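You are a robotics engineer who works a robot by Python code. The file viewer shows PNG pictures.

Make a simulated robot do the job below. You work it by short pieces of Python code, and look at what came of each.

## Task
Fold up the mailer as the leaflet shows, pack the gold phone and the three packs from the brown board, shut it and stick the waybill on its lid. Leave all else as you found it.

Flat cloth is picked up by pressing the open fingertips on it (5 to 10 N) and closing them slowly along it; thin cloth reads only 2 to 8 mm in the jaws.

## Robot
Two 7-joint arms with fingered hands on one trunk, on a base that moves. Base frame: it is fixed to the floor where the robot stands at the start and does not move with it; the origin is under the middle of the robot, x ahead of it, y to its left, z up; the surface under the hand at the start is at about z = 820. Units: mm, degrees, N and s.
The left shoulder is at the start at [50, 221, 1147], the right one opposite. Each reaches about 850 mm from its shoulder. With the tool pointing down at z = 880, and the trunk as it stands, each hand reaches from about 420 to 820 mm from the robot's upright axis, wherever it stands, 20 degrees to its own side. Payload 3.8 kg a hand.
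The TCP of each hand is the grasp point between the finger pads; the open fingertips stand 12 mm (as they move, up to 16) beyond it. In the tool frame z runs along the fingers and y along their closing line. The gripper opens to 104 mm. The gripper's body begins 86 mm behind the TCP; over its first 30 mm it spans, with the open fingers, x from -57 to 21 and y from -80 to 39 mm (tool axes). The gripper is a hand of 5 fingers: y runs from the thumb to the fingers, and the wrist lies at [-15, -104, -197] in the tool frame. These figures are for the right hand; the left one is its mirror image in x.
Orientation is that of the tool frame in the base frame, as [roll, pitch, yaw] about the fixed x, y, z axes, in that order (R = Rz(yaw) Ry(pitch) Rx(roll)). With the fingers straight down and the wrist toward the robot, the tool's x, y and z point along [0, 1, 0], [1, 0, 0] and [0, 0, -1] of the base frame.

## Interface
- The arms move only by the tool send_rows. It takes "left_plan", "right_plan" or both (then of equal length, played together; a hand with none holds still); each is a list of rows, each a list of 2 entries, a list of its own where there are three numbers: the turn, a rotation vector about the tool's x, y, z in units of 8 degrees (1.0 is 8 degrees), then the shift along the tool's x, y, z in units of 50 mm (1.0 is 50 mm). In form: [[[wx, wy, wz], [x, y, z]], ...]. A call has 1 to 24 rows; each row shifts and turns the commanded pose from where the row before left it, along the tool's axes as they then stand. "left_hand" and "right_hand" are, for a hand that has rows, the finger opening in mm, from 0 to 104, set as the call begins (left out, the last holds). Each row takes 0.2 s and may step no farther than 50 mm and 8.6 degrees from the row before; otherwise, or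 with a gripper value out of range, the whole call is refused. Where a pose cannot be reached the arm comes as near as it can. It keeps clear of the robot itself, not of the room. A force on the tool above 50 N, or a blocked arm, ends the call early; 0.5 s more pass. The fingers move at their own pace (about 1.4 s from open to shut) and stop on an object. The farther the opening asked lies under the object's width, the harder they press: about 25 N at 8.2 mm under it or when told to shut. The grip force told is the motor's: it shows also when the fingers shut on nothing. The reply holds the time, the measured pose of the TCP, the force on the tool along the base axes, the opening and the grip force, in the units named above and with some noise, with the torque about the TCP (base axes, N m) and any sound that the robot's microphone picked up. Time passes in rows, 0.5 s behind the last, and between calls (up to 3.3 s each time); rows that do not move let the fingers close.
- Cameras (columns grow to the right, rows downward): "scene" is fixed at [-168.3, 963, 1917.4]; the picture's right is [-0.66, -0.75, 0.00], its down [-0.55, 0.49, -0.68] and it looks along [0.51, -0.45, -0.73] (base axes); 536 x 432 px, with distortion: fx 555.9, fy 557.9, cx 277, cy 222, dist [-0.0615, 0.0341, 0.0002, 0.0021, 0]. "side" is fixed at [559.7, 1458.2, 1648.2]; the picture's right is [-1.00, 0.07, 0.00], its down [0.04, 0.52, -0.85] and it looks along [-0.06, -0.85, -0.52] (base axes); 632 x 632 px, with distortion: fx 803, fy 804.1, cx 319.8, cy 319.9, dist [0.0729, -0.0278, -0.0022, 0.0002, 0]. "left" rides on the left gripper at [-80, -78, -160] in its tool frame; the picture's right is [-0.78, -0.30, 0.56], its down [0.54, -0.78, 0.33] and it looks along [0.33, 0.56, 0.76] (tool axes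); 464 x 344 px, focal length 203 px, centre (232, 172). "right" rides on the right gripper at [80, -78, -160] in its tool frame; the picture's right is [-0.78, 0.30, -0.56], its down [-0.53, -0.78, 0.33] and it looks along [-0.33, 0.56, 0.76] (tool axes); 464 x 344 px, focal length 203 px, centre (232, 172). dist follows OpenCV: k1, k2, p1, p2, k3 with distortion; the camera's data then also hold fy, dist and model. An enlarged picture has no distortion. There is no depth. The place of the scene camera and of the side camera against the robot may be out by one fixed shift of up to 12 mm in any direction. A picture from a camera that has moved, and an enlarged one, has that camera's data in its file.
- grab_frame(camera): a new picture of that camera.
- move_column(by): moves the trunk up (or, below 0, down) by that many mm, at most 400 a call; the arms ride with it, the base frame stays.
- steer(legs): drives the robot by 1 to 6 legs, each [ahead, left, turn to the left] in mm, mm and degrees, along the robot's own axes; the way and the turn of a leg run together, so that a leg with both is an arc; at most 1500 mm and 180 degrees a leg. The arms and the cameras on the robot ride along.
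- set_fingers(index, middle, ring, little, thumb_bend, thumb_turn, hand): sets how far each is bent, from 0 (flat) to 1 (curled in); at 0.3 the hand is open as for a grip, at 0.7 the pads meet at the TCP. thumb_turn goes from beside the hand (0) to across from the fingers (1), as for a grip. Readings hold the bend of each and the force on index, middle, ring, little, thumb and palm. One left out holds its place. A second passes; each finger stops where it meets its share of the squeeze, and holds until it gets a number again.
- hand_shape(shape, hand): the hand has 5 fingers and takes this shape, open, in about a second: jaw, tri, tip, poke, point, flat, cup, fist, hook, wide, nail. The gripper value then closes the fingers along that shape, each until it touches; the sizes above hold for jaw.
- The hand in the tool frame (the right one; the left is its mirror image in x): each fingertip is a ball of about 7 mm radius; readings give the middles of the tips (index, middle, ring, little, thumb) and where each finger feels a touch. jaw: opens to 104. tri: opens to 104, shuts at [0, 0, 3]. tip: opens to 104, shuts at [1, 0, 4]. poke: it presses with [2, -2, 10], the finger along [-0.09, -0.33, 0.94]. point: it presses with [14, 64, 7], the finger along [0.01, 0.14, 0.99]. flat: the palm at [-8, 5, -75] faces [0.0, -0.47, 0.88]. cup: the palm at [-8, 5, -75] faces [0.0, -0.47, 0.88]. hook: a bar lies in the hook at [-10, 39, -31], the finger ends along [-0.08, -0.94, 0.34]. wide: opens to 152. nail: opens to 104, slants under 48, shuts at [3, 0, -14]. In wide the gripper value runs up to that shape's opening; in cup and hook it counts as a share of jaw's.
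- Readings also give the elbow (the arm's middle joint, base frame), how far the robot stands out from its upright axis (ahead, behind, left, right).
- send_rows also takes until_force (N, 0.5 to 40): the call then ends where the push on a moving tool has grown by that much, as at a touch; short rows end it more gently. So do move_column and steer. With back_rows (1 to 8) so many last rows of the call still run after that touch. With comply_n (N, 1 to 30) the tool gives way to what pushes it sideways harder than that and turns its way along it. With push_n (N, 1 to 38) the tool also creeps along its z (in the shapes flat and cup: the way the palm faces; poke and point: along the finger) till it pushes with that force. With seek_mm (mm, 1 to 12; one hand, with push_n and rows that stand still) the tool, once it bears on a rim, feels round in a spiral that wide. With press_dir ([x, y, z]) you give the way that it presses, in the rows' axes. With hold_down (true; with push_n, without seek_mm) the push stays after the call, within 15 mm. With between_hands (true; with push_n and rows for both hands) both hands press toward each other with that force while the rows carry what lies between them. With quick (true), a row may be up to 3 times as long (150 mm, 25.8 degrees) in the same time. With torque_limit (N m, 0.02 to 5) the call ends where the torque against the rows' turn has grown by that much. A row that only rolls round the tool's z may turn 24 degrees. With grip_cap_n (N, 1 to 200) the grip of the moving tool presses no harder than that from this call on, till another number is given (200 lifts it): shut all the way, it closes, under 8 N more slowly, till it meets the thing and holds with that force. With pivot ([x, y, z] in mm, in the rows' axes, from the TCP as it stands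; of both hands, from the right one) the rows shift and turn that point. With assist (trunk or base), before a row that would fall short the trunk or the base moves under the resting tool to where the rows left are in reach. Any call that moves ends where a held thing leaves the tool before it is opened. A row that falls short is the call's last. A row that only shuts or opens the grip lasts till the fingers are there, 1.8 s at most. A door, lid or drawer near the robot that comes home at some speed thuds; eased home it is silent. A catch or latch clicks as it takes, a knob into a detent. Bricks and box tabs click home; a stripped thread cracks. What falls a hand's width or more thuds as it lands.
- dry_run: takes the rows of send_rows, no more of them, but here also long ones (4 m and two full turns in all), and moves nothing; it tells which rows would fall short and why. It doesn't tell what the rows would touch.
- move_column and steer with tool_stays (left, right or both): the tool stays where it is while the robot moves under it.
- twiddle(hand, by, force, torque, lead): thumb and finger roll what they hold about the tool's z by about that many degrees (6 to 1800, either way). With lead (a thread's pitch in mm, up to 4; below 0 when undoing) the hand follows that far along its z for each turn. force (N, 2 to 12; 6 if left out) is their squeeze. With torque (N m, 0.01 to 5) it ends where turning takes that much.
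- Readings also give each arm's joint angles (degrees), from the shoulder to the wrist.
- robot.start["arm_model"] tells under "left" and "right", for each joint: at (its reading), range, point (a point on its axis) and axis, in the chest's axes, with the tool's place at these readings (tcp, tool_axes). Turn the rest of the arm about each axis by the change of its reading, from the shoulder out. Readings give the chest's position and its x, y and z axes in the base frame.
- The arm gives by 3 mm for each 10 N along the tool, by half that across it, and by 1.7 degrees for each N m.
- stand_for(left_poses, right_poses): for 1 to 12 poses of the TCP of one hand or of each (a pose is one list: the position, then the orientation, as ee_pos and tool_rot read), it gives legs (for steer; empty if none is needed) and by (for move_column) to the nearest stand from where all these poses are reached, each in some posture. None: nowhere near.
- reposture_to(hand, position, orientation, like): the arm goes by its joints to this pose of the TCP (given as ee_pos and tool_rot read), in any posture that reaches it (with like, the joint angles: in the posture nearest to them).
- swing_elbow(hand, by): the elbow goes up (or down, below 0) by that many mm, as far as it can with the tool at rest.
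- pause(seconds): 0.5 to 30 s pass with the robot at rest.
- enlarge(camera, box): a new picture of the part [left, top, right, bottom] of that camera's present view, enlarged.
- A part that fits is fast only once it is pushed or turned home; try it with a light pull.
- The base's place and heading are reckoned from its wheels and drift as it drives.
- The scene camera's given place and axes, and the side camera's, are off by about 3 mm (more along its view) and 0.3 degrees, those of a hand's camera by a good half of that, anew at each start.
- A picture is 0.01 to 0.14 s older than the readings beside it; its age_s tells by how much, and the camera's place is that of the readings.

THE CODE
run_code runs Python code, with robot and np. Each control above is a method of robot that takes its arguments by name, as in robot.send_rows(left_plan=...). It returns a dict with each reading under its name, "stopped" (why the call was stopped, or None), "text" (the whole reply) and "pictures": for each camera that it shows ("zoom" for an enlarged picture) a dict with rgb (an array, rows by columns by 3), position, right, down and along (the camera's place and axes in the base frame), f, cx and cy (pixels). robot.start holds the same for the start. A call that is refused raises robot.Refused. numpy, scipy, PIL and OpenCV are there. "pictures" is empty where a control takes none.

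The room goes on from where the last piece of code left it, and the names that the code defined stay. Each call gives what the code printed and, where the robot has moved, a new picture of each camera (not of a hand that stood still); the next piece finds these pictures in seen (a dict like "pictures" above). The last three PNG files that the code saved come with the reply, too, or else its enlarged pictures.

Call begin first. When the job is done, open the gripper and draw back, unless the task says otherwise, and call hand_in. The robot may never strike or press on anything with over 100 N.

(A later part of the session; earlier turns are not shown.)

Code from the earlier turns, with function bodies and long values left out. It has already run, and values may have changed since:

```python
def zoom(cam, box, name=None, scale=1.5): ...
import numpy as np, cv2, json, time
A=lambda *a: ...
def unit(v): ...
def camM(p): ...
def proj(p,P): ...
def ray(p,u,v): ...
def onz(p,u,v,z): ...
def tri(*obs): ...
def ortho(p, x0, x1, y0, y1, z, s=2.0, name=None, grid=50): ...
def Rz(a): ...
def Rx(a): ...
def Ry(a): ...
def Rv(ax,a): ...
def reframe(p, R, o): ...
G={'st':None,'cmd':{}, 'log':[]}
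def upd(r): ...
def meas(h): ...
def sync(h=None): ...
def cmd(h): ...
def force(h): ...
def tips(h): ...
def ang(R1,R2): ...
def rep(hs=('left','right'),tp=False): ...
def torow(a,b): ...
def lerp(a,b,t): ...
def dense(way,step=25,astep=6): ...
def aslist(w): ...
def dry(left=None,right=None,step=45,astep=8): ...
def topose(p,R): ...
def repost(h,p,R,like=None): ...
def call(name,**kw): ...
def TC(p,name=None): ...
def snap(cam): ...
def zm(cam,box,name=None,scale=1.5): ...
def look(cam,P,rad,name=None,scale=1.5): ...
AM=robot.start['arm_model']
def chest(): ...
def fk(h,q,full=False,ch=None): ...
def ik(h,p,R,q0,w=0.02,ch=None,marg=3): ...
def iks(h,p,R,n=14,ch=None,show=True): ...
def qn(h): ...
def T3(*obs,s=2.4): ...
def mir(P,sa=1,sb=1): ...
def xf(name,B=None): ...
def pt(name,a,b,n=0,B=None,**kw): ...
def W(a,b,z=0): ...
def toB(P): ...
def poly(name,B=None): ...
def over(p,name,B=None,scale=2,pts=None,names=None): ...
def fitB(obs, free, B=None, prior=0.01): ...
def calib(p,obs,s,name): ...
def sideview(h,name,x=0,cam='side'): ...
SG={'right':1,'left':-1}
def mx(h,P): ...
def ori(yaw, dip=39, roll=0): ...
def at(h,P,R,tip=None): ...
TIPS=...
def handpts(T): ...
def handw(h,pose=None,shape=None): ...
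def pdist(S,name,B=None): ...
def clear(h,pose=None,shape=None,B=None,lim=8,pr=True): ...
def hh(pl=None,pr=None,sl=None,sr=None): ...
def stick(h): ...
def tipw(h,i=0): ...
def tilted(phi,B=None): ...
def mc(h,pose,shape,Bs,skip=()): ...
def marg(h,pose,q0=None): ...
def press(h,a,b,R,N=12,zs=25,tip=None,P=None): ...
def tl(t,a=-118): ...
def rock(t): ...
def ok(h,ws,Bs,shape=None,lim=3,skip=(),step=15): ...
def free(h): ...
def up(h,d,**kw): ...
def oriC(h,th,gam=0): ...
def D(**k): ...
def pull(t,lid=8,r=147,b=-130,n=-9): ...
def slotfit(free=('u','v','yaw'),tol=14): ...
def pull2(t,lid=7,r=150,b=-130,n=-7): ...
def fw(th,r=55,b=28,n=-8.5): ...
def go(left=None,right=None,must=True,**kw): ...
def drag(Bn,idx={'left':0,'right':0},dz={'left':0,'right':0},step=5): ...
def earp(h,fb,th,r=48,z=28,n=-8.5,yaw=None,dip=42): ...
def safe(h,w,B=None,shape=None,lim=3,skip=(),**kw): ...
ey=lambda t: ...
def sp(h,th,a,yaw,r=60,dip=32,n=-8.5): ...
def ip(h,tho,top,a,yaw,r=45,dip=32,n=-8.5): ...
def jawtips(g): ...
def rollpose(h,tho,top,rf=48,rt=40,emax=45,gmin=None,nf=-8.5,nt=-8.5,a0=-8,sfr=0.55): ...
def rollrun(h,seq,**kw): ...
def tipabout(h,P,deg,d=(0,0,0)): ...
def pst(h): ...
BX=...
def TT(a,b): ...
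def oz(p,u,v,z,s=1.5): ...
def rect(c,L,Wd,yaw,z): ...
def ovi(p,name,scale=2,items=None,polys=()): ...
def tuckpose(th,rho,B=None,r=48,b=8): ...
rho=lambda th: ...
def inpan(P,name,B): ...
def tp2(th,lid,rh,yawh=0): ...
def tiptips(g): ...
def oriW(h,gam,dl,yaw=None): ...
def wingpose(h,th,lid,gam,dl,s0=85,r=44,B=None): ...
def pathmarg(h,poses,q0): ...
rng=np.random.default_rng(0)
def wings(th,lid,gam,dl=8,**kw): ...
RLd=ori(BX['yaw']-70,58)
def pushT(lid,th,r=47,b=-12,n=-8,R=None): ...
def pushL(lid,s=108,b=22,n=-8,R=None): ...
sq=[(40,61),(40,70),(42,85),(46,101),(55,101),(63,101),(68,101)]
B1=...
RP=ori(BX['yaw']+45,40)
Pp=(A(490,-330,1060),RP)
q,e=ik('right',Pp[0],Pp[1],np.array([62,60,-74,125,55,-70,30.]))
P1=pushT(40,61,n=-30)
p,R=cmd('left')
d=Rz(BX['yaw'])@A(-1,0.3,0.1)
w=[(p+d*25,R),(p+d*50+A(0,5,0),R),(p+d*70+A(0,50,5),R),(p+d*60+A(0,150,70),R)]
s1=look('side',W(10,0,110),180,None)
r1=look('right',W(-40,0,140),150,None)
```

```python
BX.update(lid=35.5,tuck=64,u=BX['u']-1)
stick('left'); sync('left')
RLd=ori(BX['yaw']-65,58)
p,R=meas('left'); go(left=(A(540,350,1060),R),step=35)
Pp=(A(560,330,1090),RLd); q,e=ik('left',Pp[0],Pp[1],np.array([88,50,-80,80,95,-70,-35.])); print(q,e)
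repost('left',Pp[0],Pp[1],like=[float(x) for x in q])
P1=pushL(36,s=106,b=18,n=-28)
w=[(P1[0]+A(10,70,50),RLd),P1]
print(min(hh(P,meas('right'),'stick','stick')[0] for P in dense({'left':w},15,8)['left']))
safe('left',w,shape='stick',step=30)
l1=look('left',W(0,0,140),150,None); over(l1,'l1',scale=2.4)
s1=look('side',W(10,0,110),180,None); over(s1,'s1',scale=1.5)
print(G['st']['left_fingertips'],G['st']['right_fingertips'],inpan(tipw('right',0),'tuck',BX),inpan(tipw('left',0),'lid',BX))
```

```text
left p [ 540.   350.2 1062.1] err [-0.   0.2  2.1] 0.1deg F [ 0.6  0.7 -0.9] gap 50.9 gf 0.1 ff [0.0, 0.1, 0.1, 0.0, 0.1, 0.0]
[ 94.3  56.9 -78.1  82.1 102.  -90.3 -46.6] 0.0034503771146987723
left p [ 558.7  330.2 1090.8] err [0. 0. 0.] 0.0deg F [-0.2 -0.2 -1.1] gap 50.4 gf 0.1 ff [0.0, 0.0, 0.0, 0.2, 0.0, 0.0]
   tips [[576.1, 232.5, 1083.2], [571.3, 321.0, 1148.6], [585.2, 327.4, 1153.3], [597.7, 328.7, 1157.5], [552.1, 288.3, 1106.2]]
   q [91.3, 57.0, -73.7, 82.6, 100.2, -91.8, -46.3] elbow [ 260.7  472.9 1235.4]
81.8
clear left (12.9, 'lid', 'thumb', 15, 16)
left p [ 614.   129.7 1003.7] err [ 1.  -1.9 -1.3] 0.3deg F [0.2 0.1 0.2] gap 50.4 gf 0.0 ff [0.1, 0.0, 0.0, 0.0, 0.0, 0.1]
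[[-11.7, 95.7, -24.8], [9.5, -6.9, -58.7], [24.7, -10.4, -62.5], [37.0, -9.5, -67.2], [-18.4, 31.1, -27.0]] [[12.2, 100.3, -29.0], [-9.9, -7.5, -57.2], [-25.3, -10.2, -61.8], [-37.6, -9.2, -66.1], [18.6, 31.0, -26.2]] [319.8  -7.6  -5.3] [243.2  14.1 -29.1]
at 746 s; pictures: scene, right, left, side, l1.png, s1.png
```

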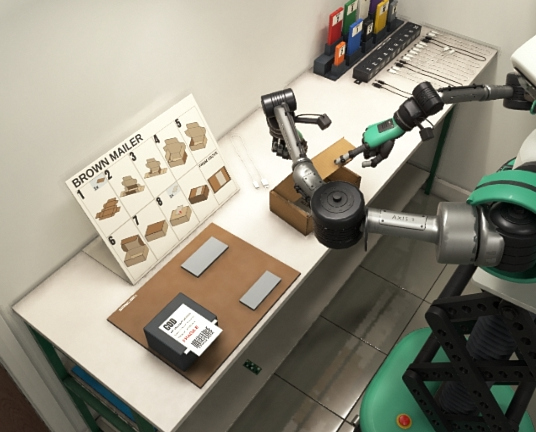

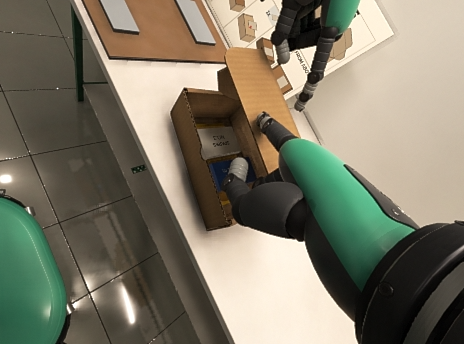

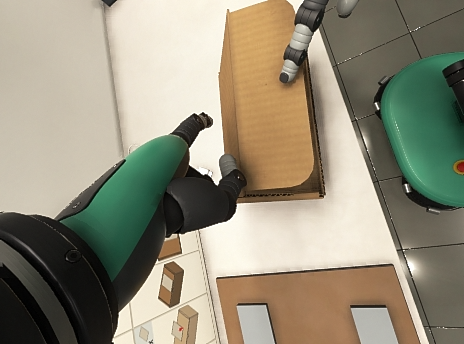

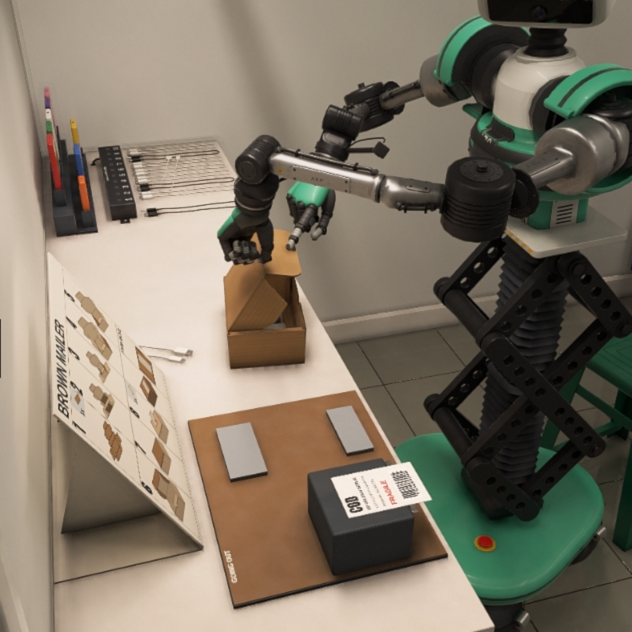

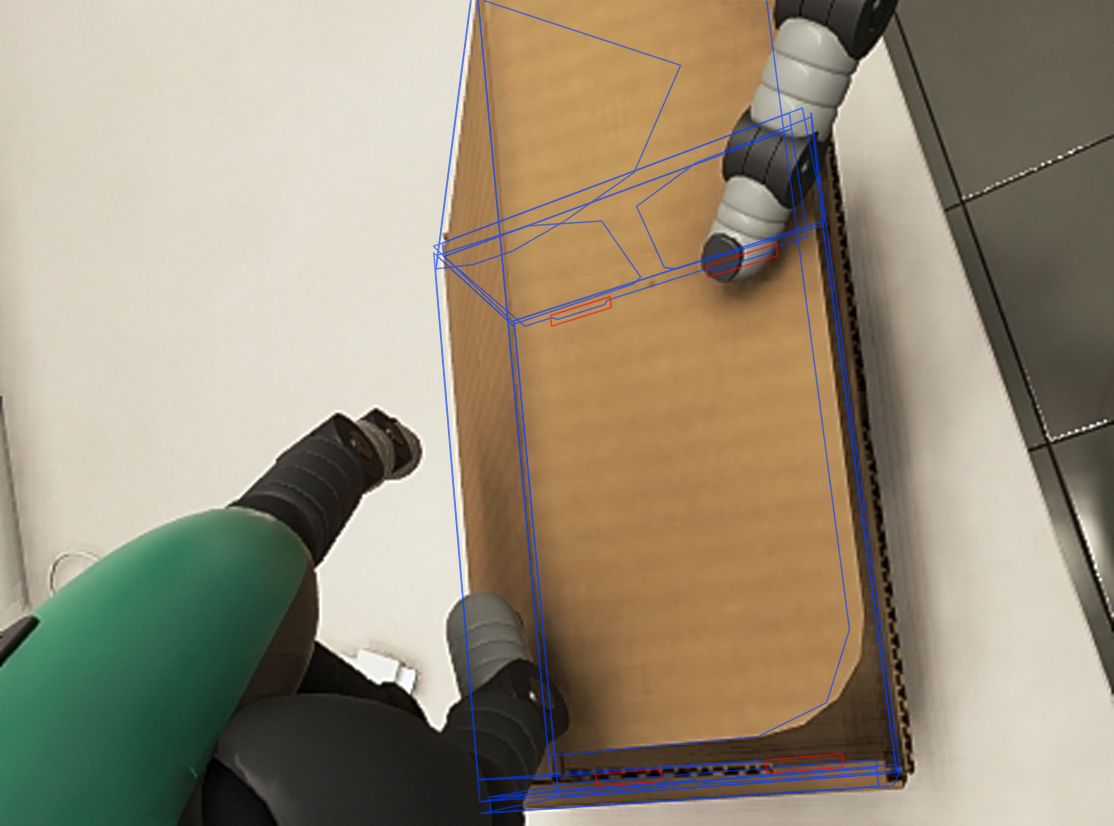

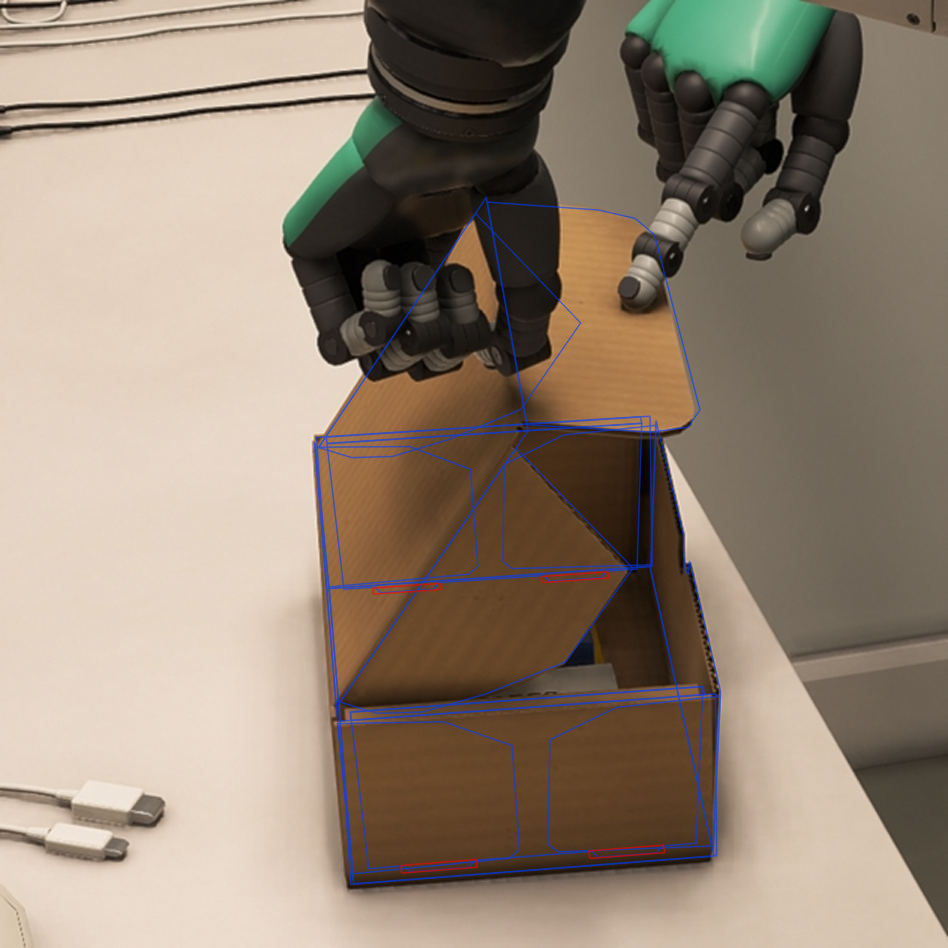

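```python
BX.update(u=BX['u']-2,lid=36)
STL=A(12,100.5,-29.5)
def pushT(lid,th,r=47,b=-10,n=-8,R=None): return at('right',pt('tuck',268+r,b,n,D(lid=lid,tuck=th)),RP if R is None else R,STL)
def pushL(lid,s=106,b=15,n=-8,R=None): return at('left',pt('lid',137.5+s,b,n,D(lid=lid)),RLd if R is None else R,A(12,98,-27))
for yw,dp,rl in ((-65,58,0),(-85,58,0),(-85,68,0),(-65,70,0),(-75,65,15),(-75,65,-15)):
    R=ori(BX['yaw']+yw,dp,rl); print(yw,dp,rl,[mc('left',pushL(l,R=R),'stick',[D(lid=l,tuck=t)],skip=('lid',)) for l,t in ((36,64),(50,100),(90,90))],pathmarg('left',[pushL(l,R=R) for l in (36,55,70,90)],qn('left'))[0],hh(pushL(50,R=R),pushT(50,102),'stick','stick'))
```

```text
-65 58 0 [(-0.2, 'tuck', 'thumb'), (6.4, 'lid', 'thumb'), (15.5, 'tuck', 'idx')] 38.0 (58.9, 'idx', 'idx')
-85 58 0 [(2.0, 'lid', 'thumb'), (8.1, 'tuck', 'thumb'), (17.2, 'tuck', 'idx')] 32.0 (60.4, 'idx', 'idx')
-85 68 0 [(10.7, 'lid', 'thumb'), (15.8, 'tuck', 'idx'), (17.3, 'tuck', 'idx')] 27.0 (61.0, 'idx', 'idx')
-65 70 0 [(9.8, 'tuck', 'idx'), (13.3, 'tuck', 'idx'), (15.4, 'tuck', 'idx')] 27.0 (59.5, 'idx', 'idx')
-75 65 15 [(8.1, 'tuck', 'thumb'), (14.4, 'tuck', 'thumb'), (18.0, 'tuck', 'idx')] 33.0 (61.4, 'idx', 'idx')
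-75 65 -15 [(8.3, 'tuck', 'thumb'), (13.4, 'tuck', 'idx'), (14.8, 'tuck', 'idx')] 28.0 (58.6, 'idx', 'idx')
at 746 s; pictures: none, as the robot has not moved
```

```python
RLd=ori(BX['yaw']-75,70)
safe('left',[pushL(36,n=-28),pushL(36,n=-12)],shape='stick',step=8)
def both(lid,th,r=47,nl=-8,**kw):
    k=dict(step=4,astep=4); k.update(kw)
    go(left=pushL(lid,n=nl),right=pushT(lid,th,r),**k)
    B1=D(lid=lid,tuck=th); print('  ',lid,th,inpan(tipw('right',0),'tuck',B1),inpan(tipw('left',0),'lid',B1))
    if max(np.linalg.norm(force(h)) for h in SG)>12: raise RuntimeError('force')
for lid,th,r in [(38,74,51),(41,86,50),(45,96,49),(49,103,48)]: both(lid,th,r)
B1=D(lid=49,tuck=103)
s1=look('side',W(0,0,90),150,None); over(s1,'s1',B=B1,scale=1.5)
l1=look('left',W(-20,0,100),150,None); over(l1,'l1',B=B1,scale=2.4)
r1=look('right',W(-40,0,100),150,None); over(r1,'r1',B=B1,scale=2.4)
```

```text
clear left (1.9, 'lid', 'idx', 3, 4)
Traceback (most recent call last):
  File "code154", line 2, in <module>
    safe('left',[pushL(36,n=-28),pushL(36,n=-12)],shape='stick',step=8)
    ~~~~^^^^^^^^^^^^^^^^^^^^^^^^^^^^^^^^^^^^^^^^^^^^^^^^^^^^^^^^^^^^^^^
  File "code59", line 5, in safe
    if not ok(h,w,B or BX,shape,lim,skip): raise RuntimeError('collision')
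                                           ^^^^^^^^^^^^^^^^^^^^^^^^^^^^^^^
RuntimeError: collision
at 746 s; pictures: scene, side
```

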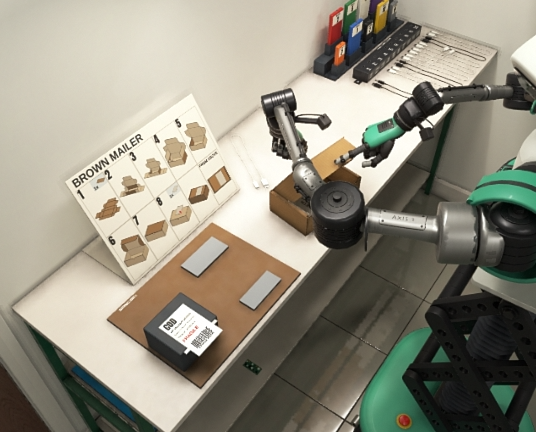

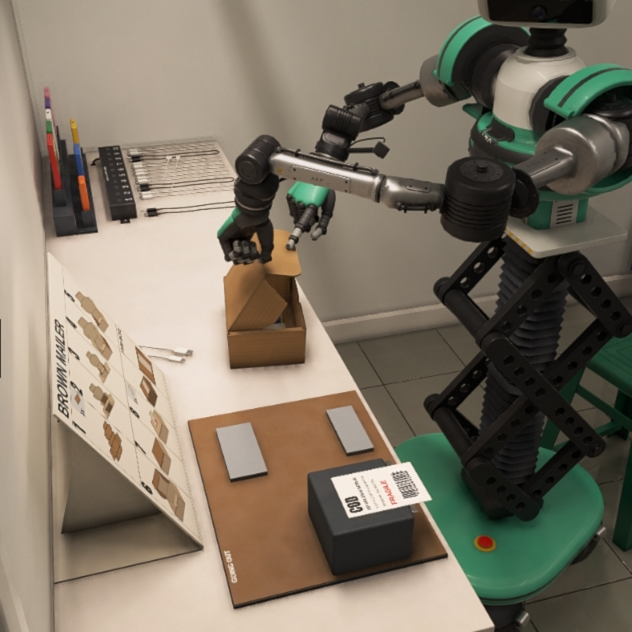

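```python
safe('left',[pushL(36,n=-28),pushL(36,n=-12)],shape='stick',step=8,lim=0)
def both(lid,th,r=47,nl=-8,**kw):
    k=dict(step=4,astep=4); k.update(kw)
    go(left=pushL(lid,n=nl),right=pushT(lid,th,r),**k)
    B1=D(lid=lid,tuck=th); print('  ',lid,th,inpan(tipw('right',0),'tuck',B1),inpan(tipw('left',0),'lid',B1))
    if max(np.linalg.norm(force(h)) for h in SG)>12: raise RuntimeError('force')
for lid,th,r in [(38,74,51),(41,86,50),(45,96,49),(49,103,48)]: both(lid,th,r)
B1=D(lid=49,tuck=103)
s1=look('side',W(0,0,90),150,None); over(s1,'s1',B=B1,scale=1.5)
l1=look('left',W(-20,0,100),150,None); over(l1,'l1',B=B1,scale=2.4)
r1=look('right',W(-40,0,100),150,None); over(r1,'r1',B=B1,scale=2.4)
```

```text
clear left (1.9, 'lid', 'idx', 3, 4)
left p [ 615.1  136.  1014.4] err [0.  2.3 1.1] 0.1deg F [-0.4  0.1  0.3] gap 50.4 gf 0.0 ff [0.0, 0.0, 0.1, 0.0, 0.1, 0.0]
left p [ 609.4  134.5 1008.3] err [ 0.8 -0.1 -0.8] 0.3deg F [-0.5 -0.8  0.4] gap 49.2 gf 0.3 ff [0.9, 0.0, 0.1, 0.0, 0.0, 0.0]
right p [461.1 -49.8 960.7] err [-0.7  0.3  2.1] 0.3deg F [-0.2  0.1  1.1] gap 51.6 gf 0.7 ff [0.7, 0.1, 0.1, 0.1, 0.0, 0.0]
   38 74 [322.1 -12.5  -8.4] [241.6  19.4  -6. ]
left p [ 604.9  134.9 1006.8] err [ 0.8 -0.3  0.8] 0.1deg F [ 0.5 -0.   0.8] gap 51.2 gf 0.3 ff [0.5, 0.0, 0.1, 0.1, 0.1, 0.0]
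right p [461.3 -50.6 944.1] err [-0.3 -0.6  1.9] 0.4deg F [-2.  -0.1  1.7] gap 51.8 gf 1.4 ff [1.6, 0.1, 0.0, 0.1, 0.0, 0.0]
   41 86 [319.6 -14.2  -7.4] [243.5  17.9  -8.5]
left p [ 598.3  137.  1001.3] err [ 0.1  0.9 -0.2] 0.2deg F [ 0.7 -0.1  0.4] gap 53.1 gf 0.9 ff [0.8, 0.0, 0.0, 0.1, 0.1, 0.0]
right p [462.6 -50.3 927.2] err [ 0.4 -0.1  0.6] 0.3deg F [-1.9  0.9  0.8] gap 54.3 gf 0.8 ff [1.5, 0.0, 0.0, 0.0, 0.1, 0.0]
   45 96 [316.5 -12.7  -7.9] [242.5  15.6  -9. ]
left p [592.8 138.9 996.4] err [ 0.1  2.1 -0.2] 0.4deg F [1.6 0.1 0.7] gap 53.1 gf 0.5 ff [1.6, 0.0, 0.0, 0.0, 0.0, 0.0]
right p [463.3 -49.8 916.1] err [0.2 0.4 1.7] 0.1deg F [-2.5 -0.3  1.4] gap 52.8 gf 1.6 ff [3.1, 0.1, 0.1, 0.0, 0.1, 0.1]
   49 103 [315.3 -15.   -5.9] [243.   16.3  -8.3]
at 753 s; pictures: scene, right, left, side, s1.png, l1.png, r1.png
```

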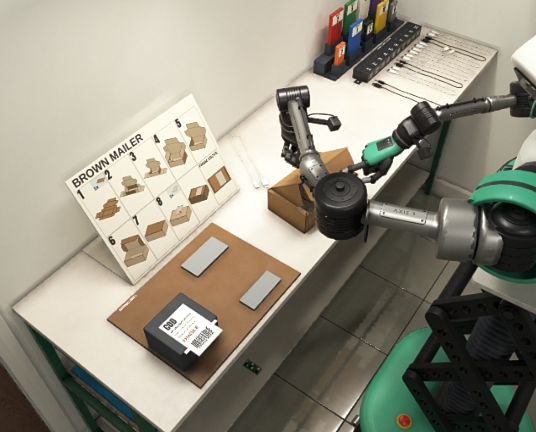

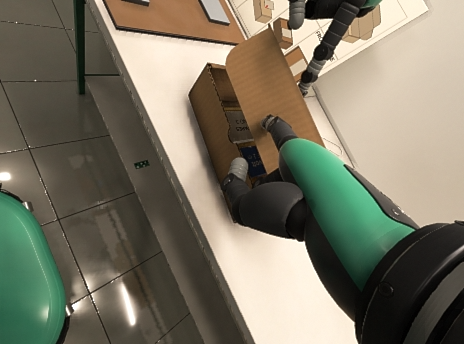

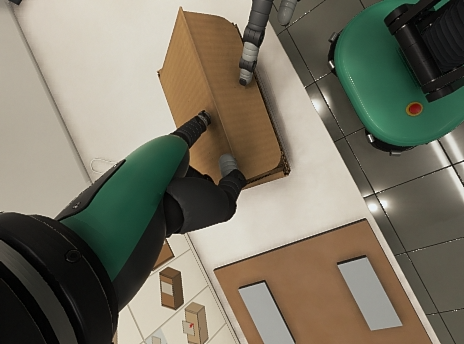

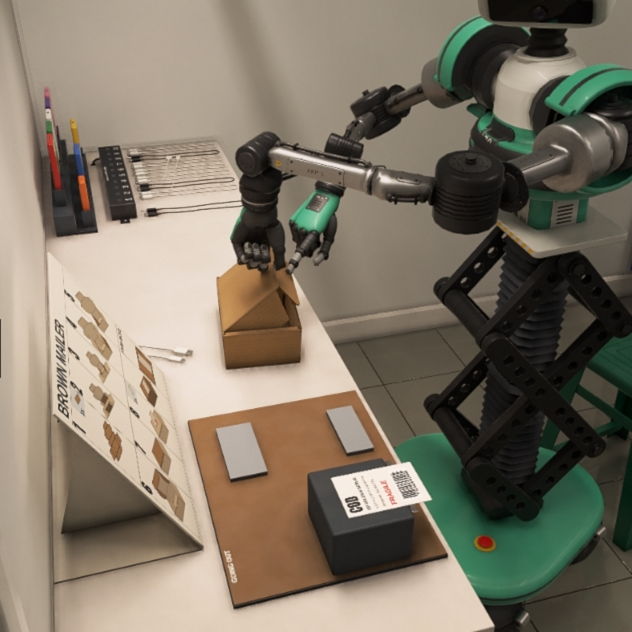

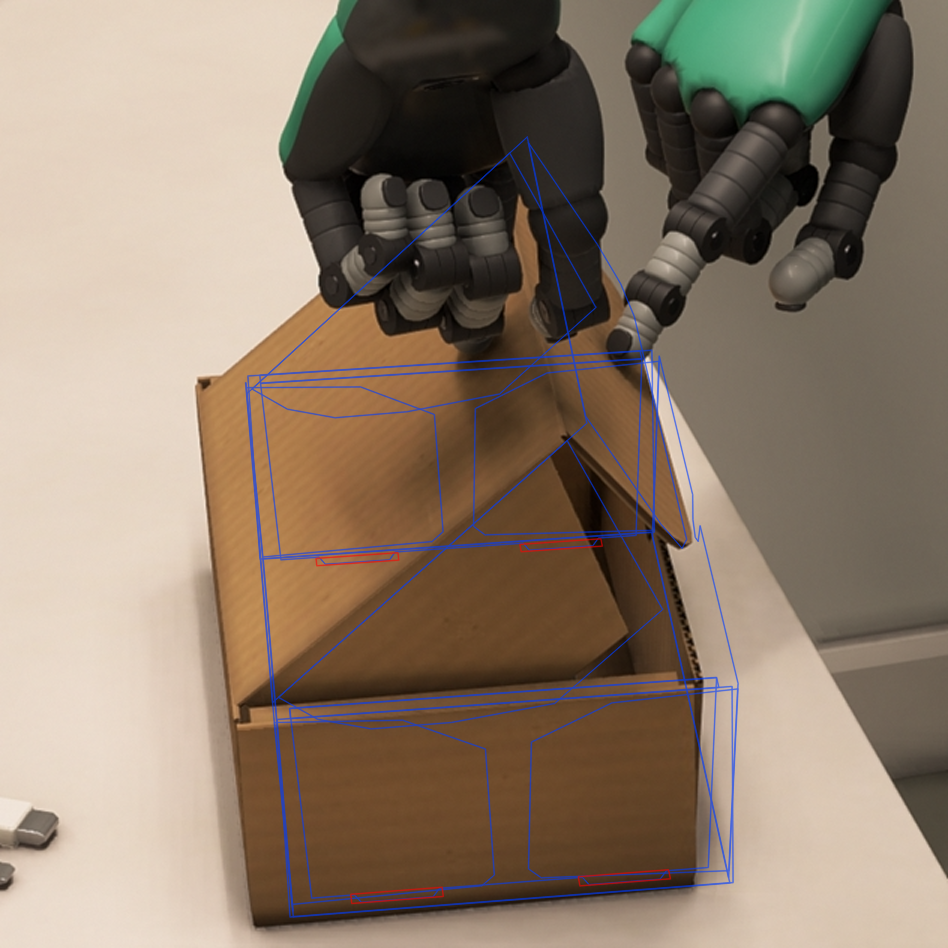

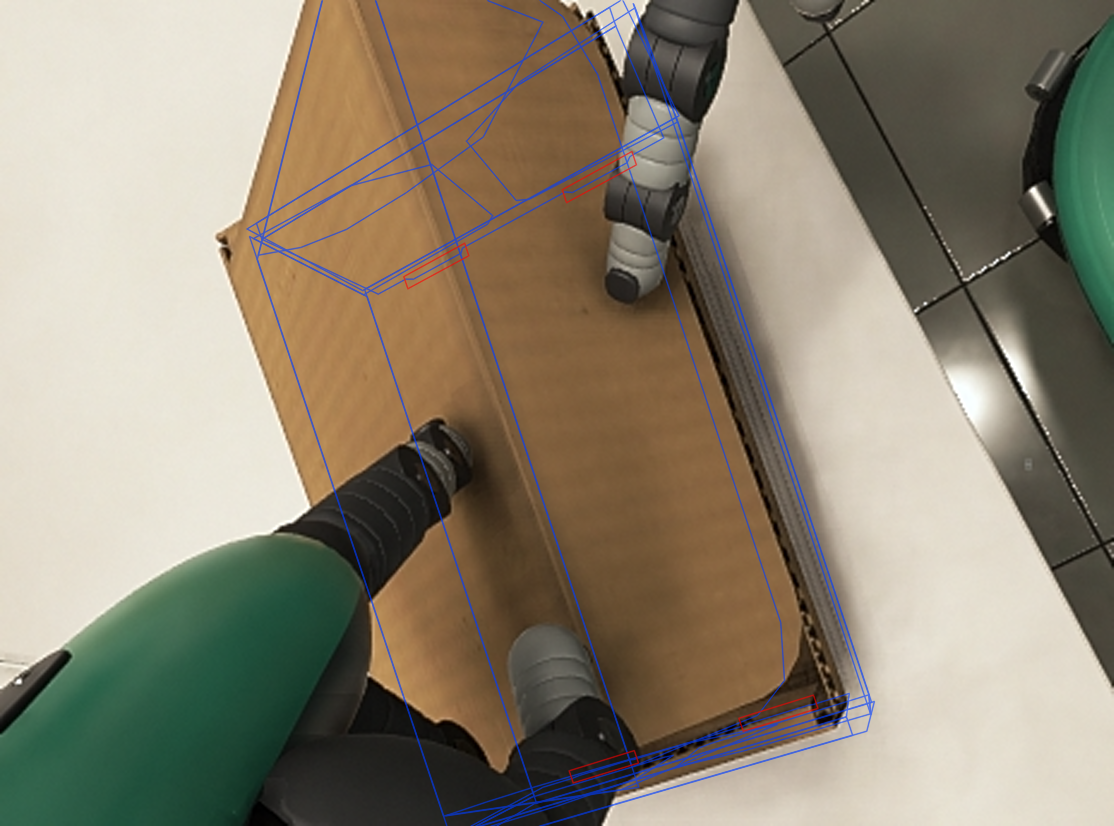

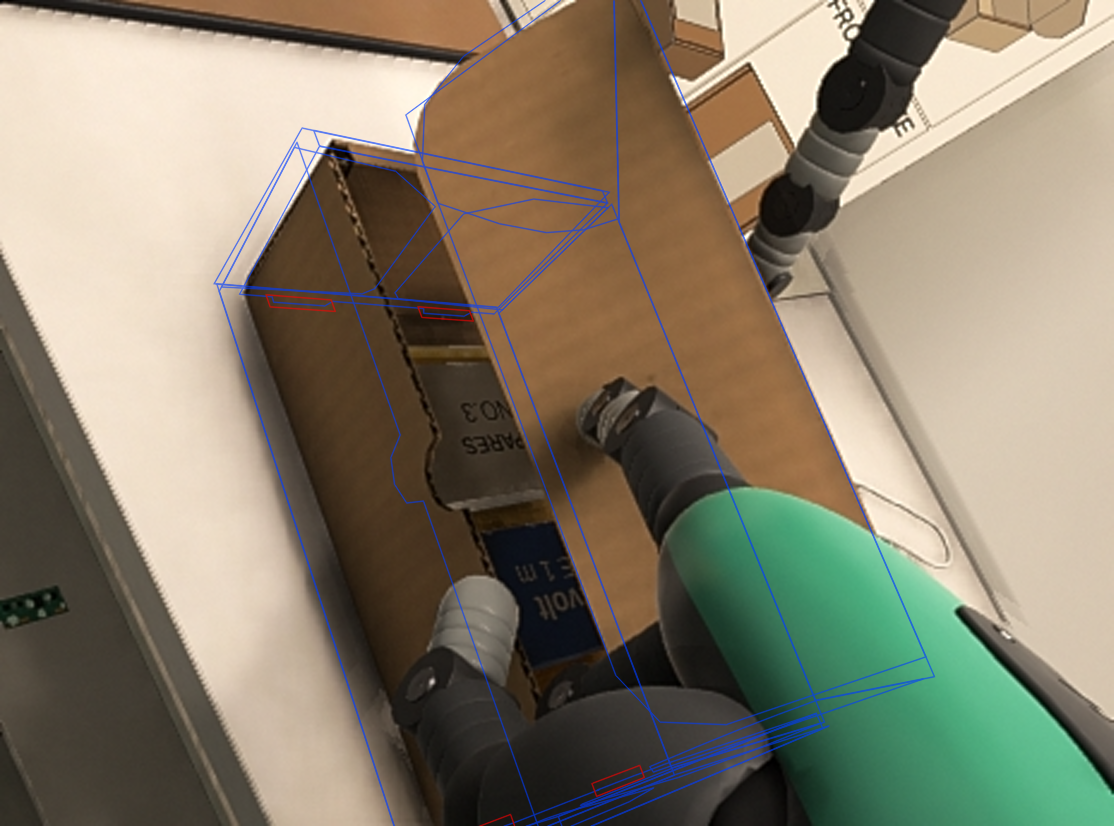

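```python
obs=[(r1,'F',-137.5,105,333,150,2.4),(r1,'F',-137.5,10,434,437,2.4),(r1,'F',-137.5,-10,468,512,2.4),(r1,'base',-68.5,108,245,291,2.4),
(l1,'B',137.5,-105,226,256,2.4),(l1,'F',-137.5,105,840,712,2.4),(l1,'tuck',332,73,803,625,2.4),(r1,'tuck',332,73,418,162,2.4),
(s1,'lid',268,97,566,438,1.5),(s1,'wL',240,159,627,633,1.5),(s1,'tuck',332,73,690,535,1.5),(s1,'B',137.5,105,242,707,1.5),(s1,'F',-137.5,105,700,683,1.5)]
B1=fitB(obs,['u','v','yaw','lid','tuck'],D(u=607,lid=53,tuck=90))
print(inpan(tipw('right',0),'tuck',B1),inpan(tipw('left',0),'lid',B1))
over(s1,'s1',B=B1,scale=1.5); over(l1,'l1',B=B1,scale=2.4); over(r1,'r1',B=B1,scale=2.4)
```

```text
{'u': 605.9, 'v': 20.2, 'yaw': -7.5, 'lid': 52.4, 'tuck': 89.7} res [1.4 0.5 3.8 1.5 2.4 3.4 4.6 0.8 0.5 1.6 1.8 3.7 0.5]
[315.4 -13.4  -6.6] [251.2  17.4  -7.3]
at 753 s; pictures: s1.png, l1.png, r1.png
```

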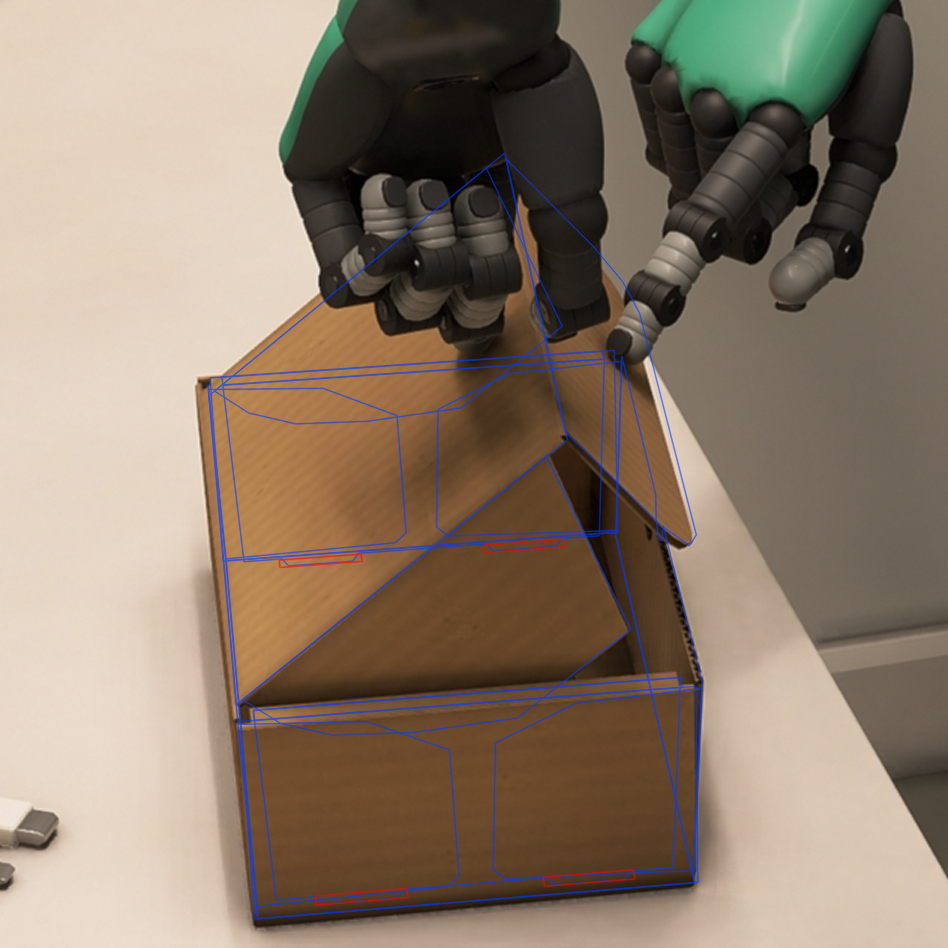

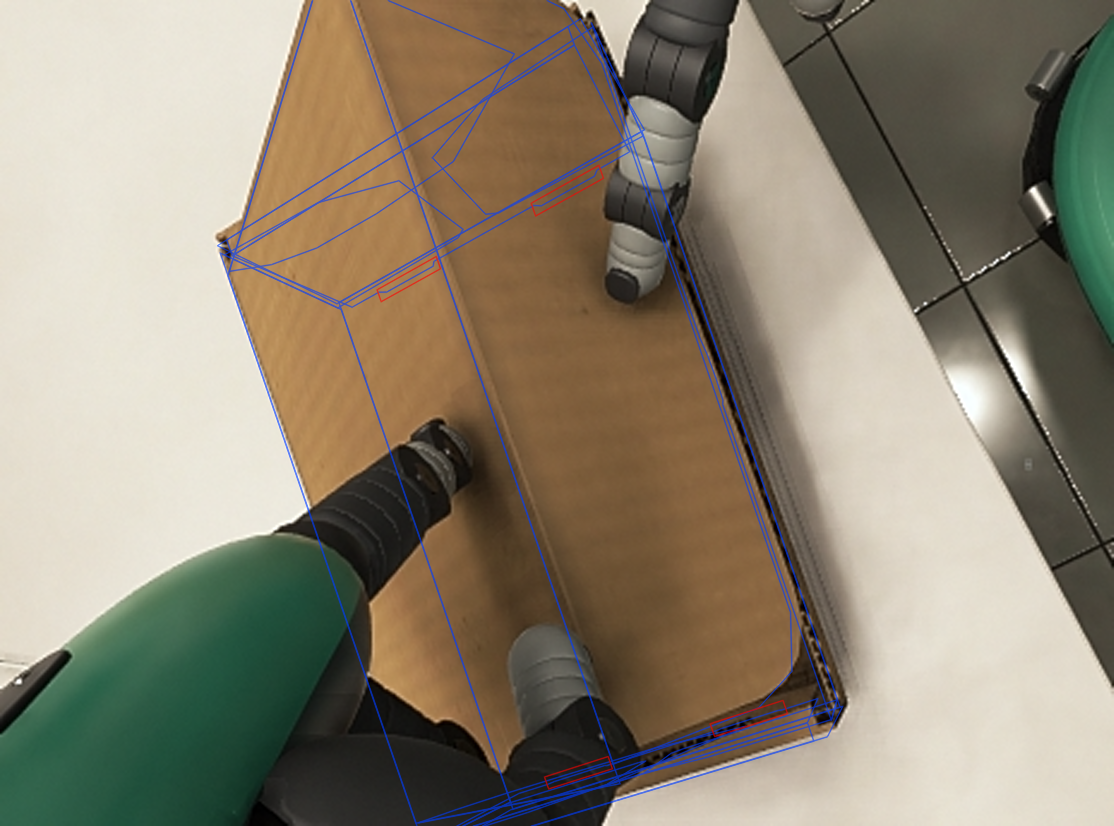

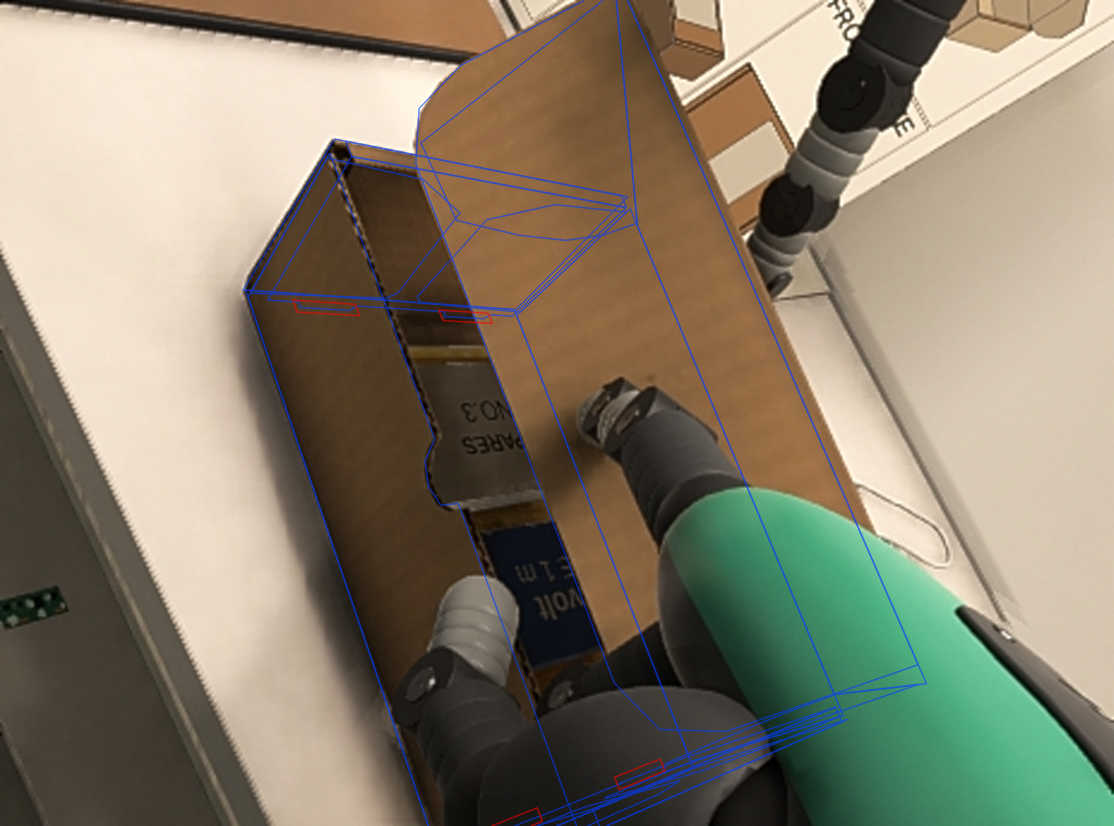

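```python
BX.update({k:B1[k] for k in ('u','v','yaw','lid','tuck')})
def stopL(R,n=-8,z=52,b=0): return at('left',pt('B',67+z,b,n,BX),R)
for yw,dp,rl in ((-75,70,0),(-90,70,0),(-100,65,0),(-90,55,0),(-100,50,0),(-90,60,-20),(-90,60,20)):
    R=ori(BX['yaw']+yw,dp,rl); P=stopL(R)
    S_=handw('left',P,'stick')
    print(yw,dp,rl,[mc('left',P,'stick',[D(lid=l,tuck=t)],skip=('B',)) for l,t in ((40,64),(65,100))],marg('left',P)[:2],round(float((S_[:,2]-S_[:,3]).min()-820.5)),round(float((S_[:,0]+S_[:,3]).max())))
```

```text
-75 70 0 [(-7.2, 'lid', 'thumb'), (-1.2, 'lid', 'idx')] (np.float64(14.1), 9) 46 743
-90 70 0 [(-0.6, 'lid', 'idx'), (-0.6, 'lid', 'idx')] (np.float64(27.4), 9) 46 758
-100 65 0 [(0.1, 'lid', 'idx'), (0.1, 'lid', 'idx')] (np.float64(37.8), 8) 46 777
-90 55 0 [(-6.1, 'lid', 'thumb'), (-4.9, 'lid', 'thumb')] (np.float64(28.4), 9) 46 766
-100 50 0 [(1.1, 'lid', 'idx'), (1.1, 'lid', 'idx')] (np.float64(46.8), 8) 46 795
-90 60 -20 [(-8.6, 'lid', 'thumb'), (-3.4, 'lid', 'thumb')] (np.float64(28.8), 8) 46 767
-90 60 20 [(-2.1, 'lid', 'idx'), (-2.1, 'lid', 'idx')] (np.float64(24.3), 9) 46 762
at 753 s; pictures: none, as the robot has not moved
```

```python
res=[]
for b in (30,60):
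  for yw in (-20,-40,-60,-75):
    for dp in (70,82,94):
      for rl in (-20,0,20):
        R=ori(BX['yaw']+yw,dp,rl); P=stopL(R,z=58,b=b)
        S_=handw('left',P,'stick'); m=S_[:,4]!=0
        c=min(float(pdist(S_,k,D(lid=l,tuck=70))[m].min()) for l in (42,) for k in ('lid','wL','tuck','oL','B'))
        ci=min(float(pdist(S_,k,D(lid=42,tuck=70))[~m].min()) for k in ('lid',))
        if c>4 and ci>-1:
            e,mg,q=marg('left',P); res.append((b,yw,dp,rl,round(c),round(ci,1),float(e),mg))
for r_ in sorted(res,key=lambda x:(x[6]>1,-min(x[4],x[7]))) [:14]: print(r_)
print(chest()[0])
```

```text
(60, -75, 94, 0, 13, 0.5, 33.4, 9)
(60, -75, 94, 20, 22, -0.5, 32.7, 9)
(30, -40, 94, 20, 8, 1.6, 41.2, 8)
(30, -60, 94, 0, 8, 1.4, 38.7, 8)
(30, -60, 94, 20, 16, 0.5, 39.4, 8)
(30, -75, 94, 0, 13, 0.5, 37.0, 8)
(30, -75, 94, 20, 22, -0.5, 36.5, 8)
(60, -40, 94, 20, 8, 1.6, 38.0, 8)
(60, -60, 94, 0, 8, 1.4, 35.4, 9)
(60, -60, 94, 20, 16, 0.5, 35.9, 8)
(30, -60, 82, 20, 7, -0.8, 17.4, 9)
(60, -60, 82, 20, 7, -0.8, 15.1, 9)
(30, -75, 82, 0, 6, -0.2, 22.6, 9)
(60, -75, 82, 0, 6, -0.2, 20.4, 9)
[  40.3   24.2 1236.6]
at 753 s; pictures: none, as the robot has not moved
```

```python
TIPS['tip']=[[1.3,57,2.4],[-8.6,-4,-44.5],[-24.9,-6.7,-52.6],[-37.1,-9,-57],[0,-59,2.5]]
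def stopL(R,n=-8.5,z=52,b=0): return at('left',pt('B',67+z,b,n,BX),R,A(1.3,57,2.4))
res=[]
for b in (10,25,40):
 for z in (50,60):
  for yw in (-55,-65,-75,-85):
    for dp in (25,39,55,70):
      for rl in (-20,0,20):
        R=ori(BX['yaw']+yw,dp,rl); P=stopL(R,z=z,b=b)
        S_=handw('left',P,'tip'); m=S_[:,4]!=0
        c=min(float(pdist(S_,k,D(lid=42,tuck=70))[m].min()) for k in ('lid','wL','tuck','oL','B'))
        ci=min(float(pdist(S_,k,D(lid=42,tuck=70))[~m].min()) for k in ('lid',))
        zt=(S_[:,2]-S_[:,3]).min()-820.5
        if c>4 and ci>-1 and zt>12:
            e,mg,q=marg('left',P); res.append((b,z,yw,dp,rl,round(c),round(ci,1),float(e),mg))
for r_ in sorted(res,key=lambda x:(round(x[7]),-min(x[5],x[8]))) [:16]: print(r_)
```

```text
(40, 60, -55, 70, 20, 20, -0.2, 0.1, 16)
(40, 60, -65, 55, 0, 11, 0.8, 0.0, 29)
(25, 60, -75, 39, 0, 7, -0.7, 0.3, 12)
(40, 50, -65, 55, 0, 5, 0.6, 0.0, 27)
(25, 60, -55, 70, 20, 13, -0.2, 0.7, 10)
(40, 60, -75, 39, 0, 7, -0.7, 0.7, 10)
(40, 60, -65, 55, -20, 7, 3.0, 2.0, 9)
(10, 60, -55, 70, 20, 6, -0.2, 2.3, 9)
(40, 60, -75, 55, 0, 17, 0.0, 4.3, 9)
(25, 60, -75, 55, 0, 16, 0.0, 4.6, 9)
(40, 50, -75, 55, 0, 10, -0.6, 5.4, 9)
(10, 60, -75, 55, 0, 5, 0.0, 5.2, 9)
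(25, 50, -75, 55, 0, 10, -0.6, 5.7, 9)
(40, 60, -55, 70, 0, 6, 3.0, 7.0, 9)
(40, 60, -65, 70, 0, 17, 2.0, 11.0, 9)
(40, 50, -65, 70, 0, 12, 2.7, 11.9, 9)
at 753 s; pictures: none, as the robot has not moved
```

```python
go(right=[pushT(52,80,b=-12),pushT(52,68,b=-12),pushT(50,62,b=-5,n=-22),pushT(42,62,b=0,n=-30)],step=6)
go(left=[pushL(46,s=113),pushL(40,s=113),pushL(36,s=113,n=-25)],step=5)
p,R=cmd('left')
go(left=(p+A(-20,70,50),R),step=25)
call('hand_shape',shape='tip',hand='left'); sync()
B1=D(lid=42,tuck=62)
s1=look('side',W(0,0,90),170,None); over(s1,'s1',B=B1,scale=1.5)
l1=look('left',W(0,0,100),170,None); over(l1,'l1',B=B1,scale=2.4)
r1=look('right',W(-40,0,100),170,None); over(r1,'r1',B=B1,scale=2.4)
```

```text
right p [466.9 -43.8 984. ] err [ 1.3 -1.6  1.6] 0.4deg F [-0.1  0.1  0.5] gap 50.4 gf 0.1 ff [0.0, 0.0, 0.1, 0.0, 0.0, 0.1]
left p [ 633.5  130.6 1025.7] err [ 0.4  0.2 -0.7] 0.0deg F [-0.4 -0.1 -0.2] gap 51.0 gf 0.1 ff [0.0, 0.0, 0.0, 0.0, 0.0, 0.0]
left p [ 612.2  202.6 1073.4] err [-0.8  2.2 -3. ] 0.0deg F [-0.2  0.9 -0.5] gap 50.9 gf 0.0 ff [0.1, 0.0, 0.1, 0.0, 0.0, 0.0]
at 764 s; pictures: scene, right, left, side, s1.png, l1.png, r1.png
```

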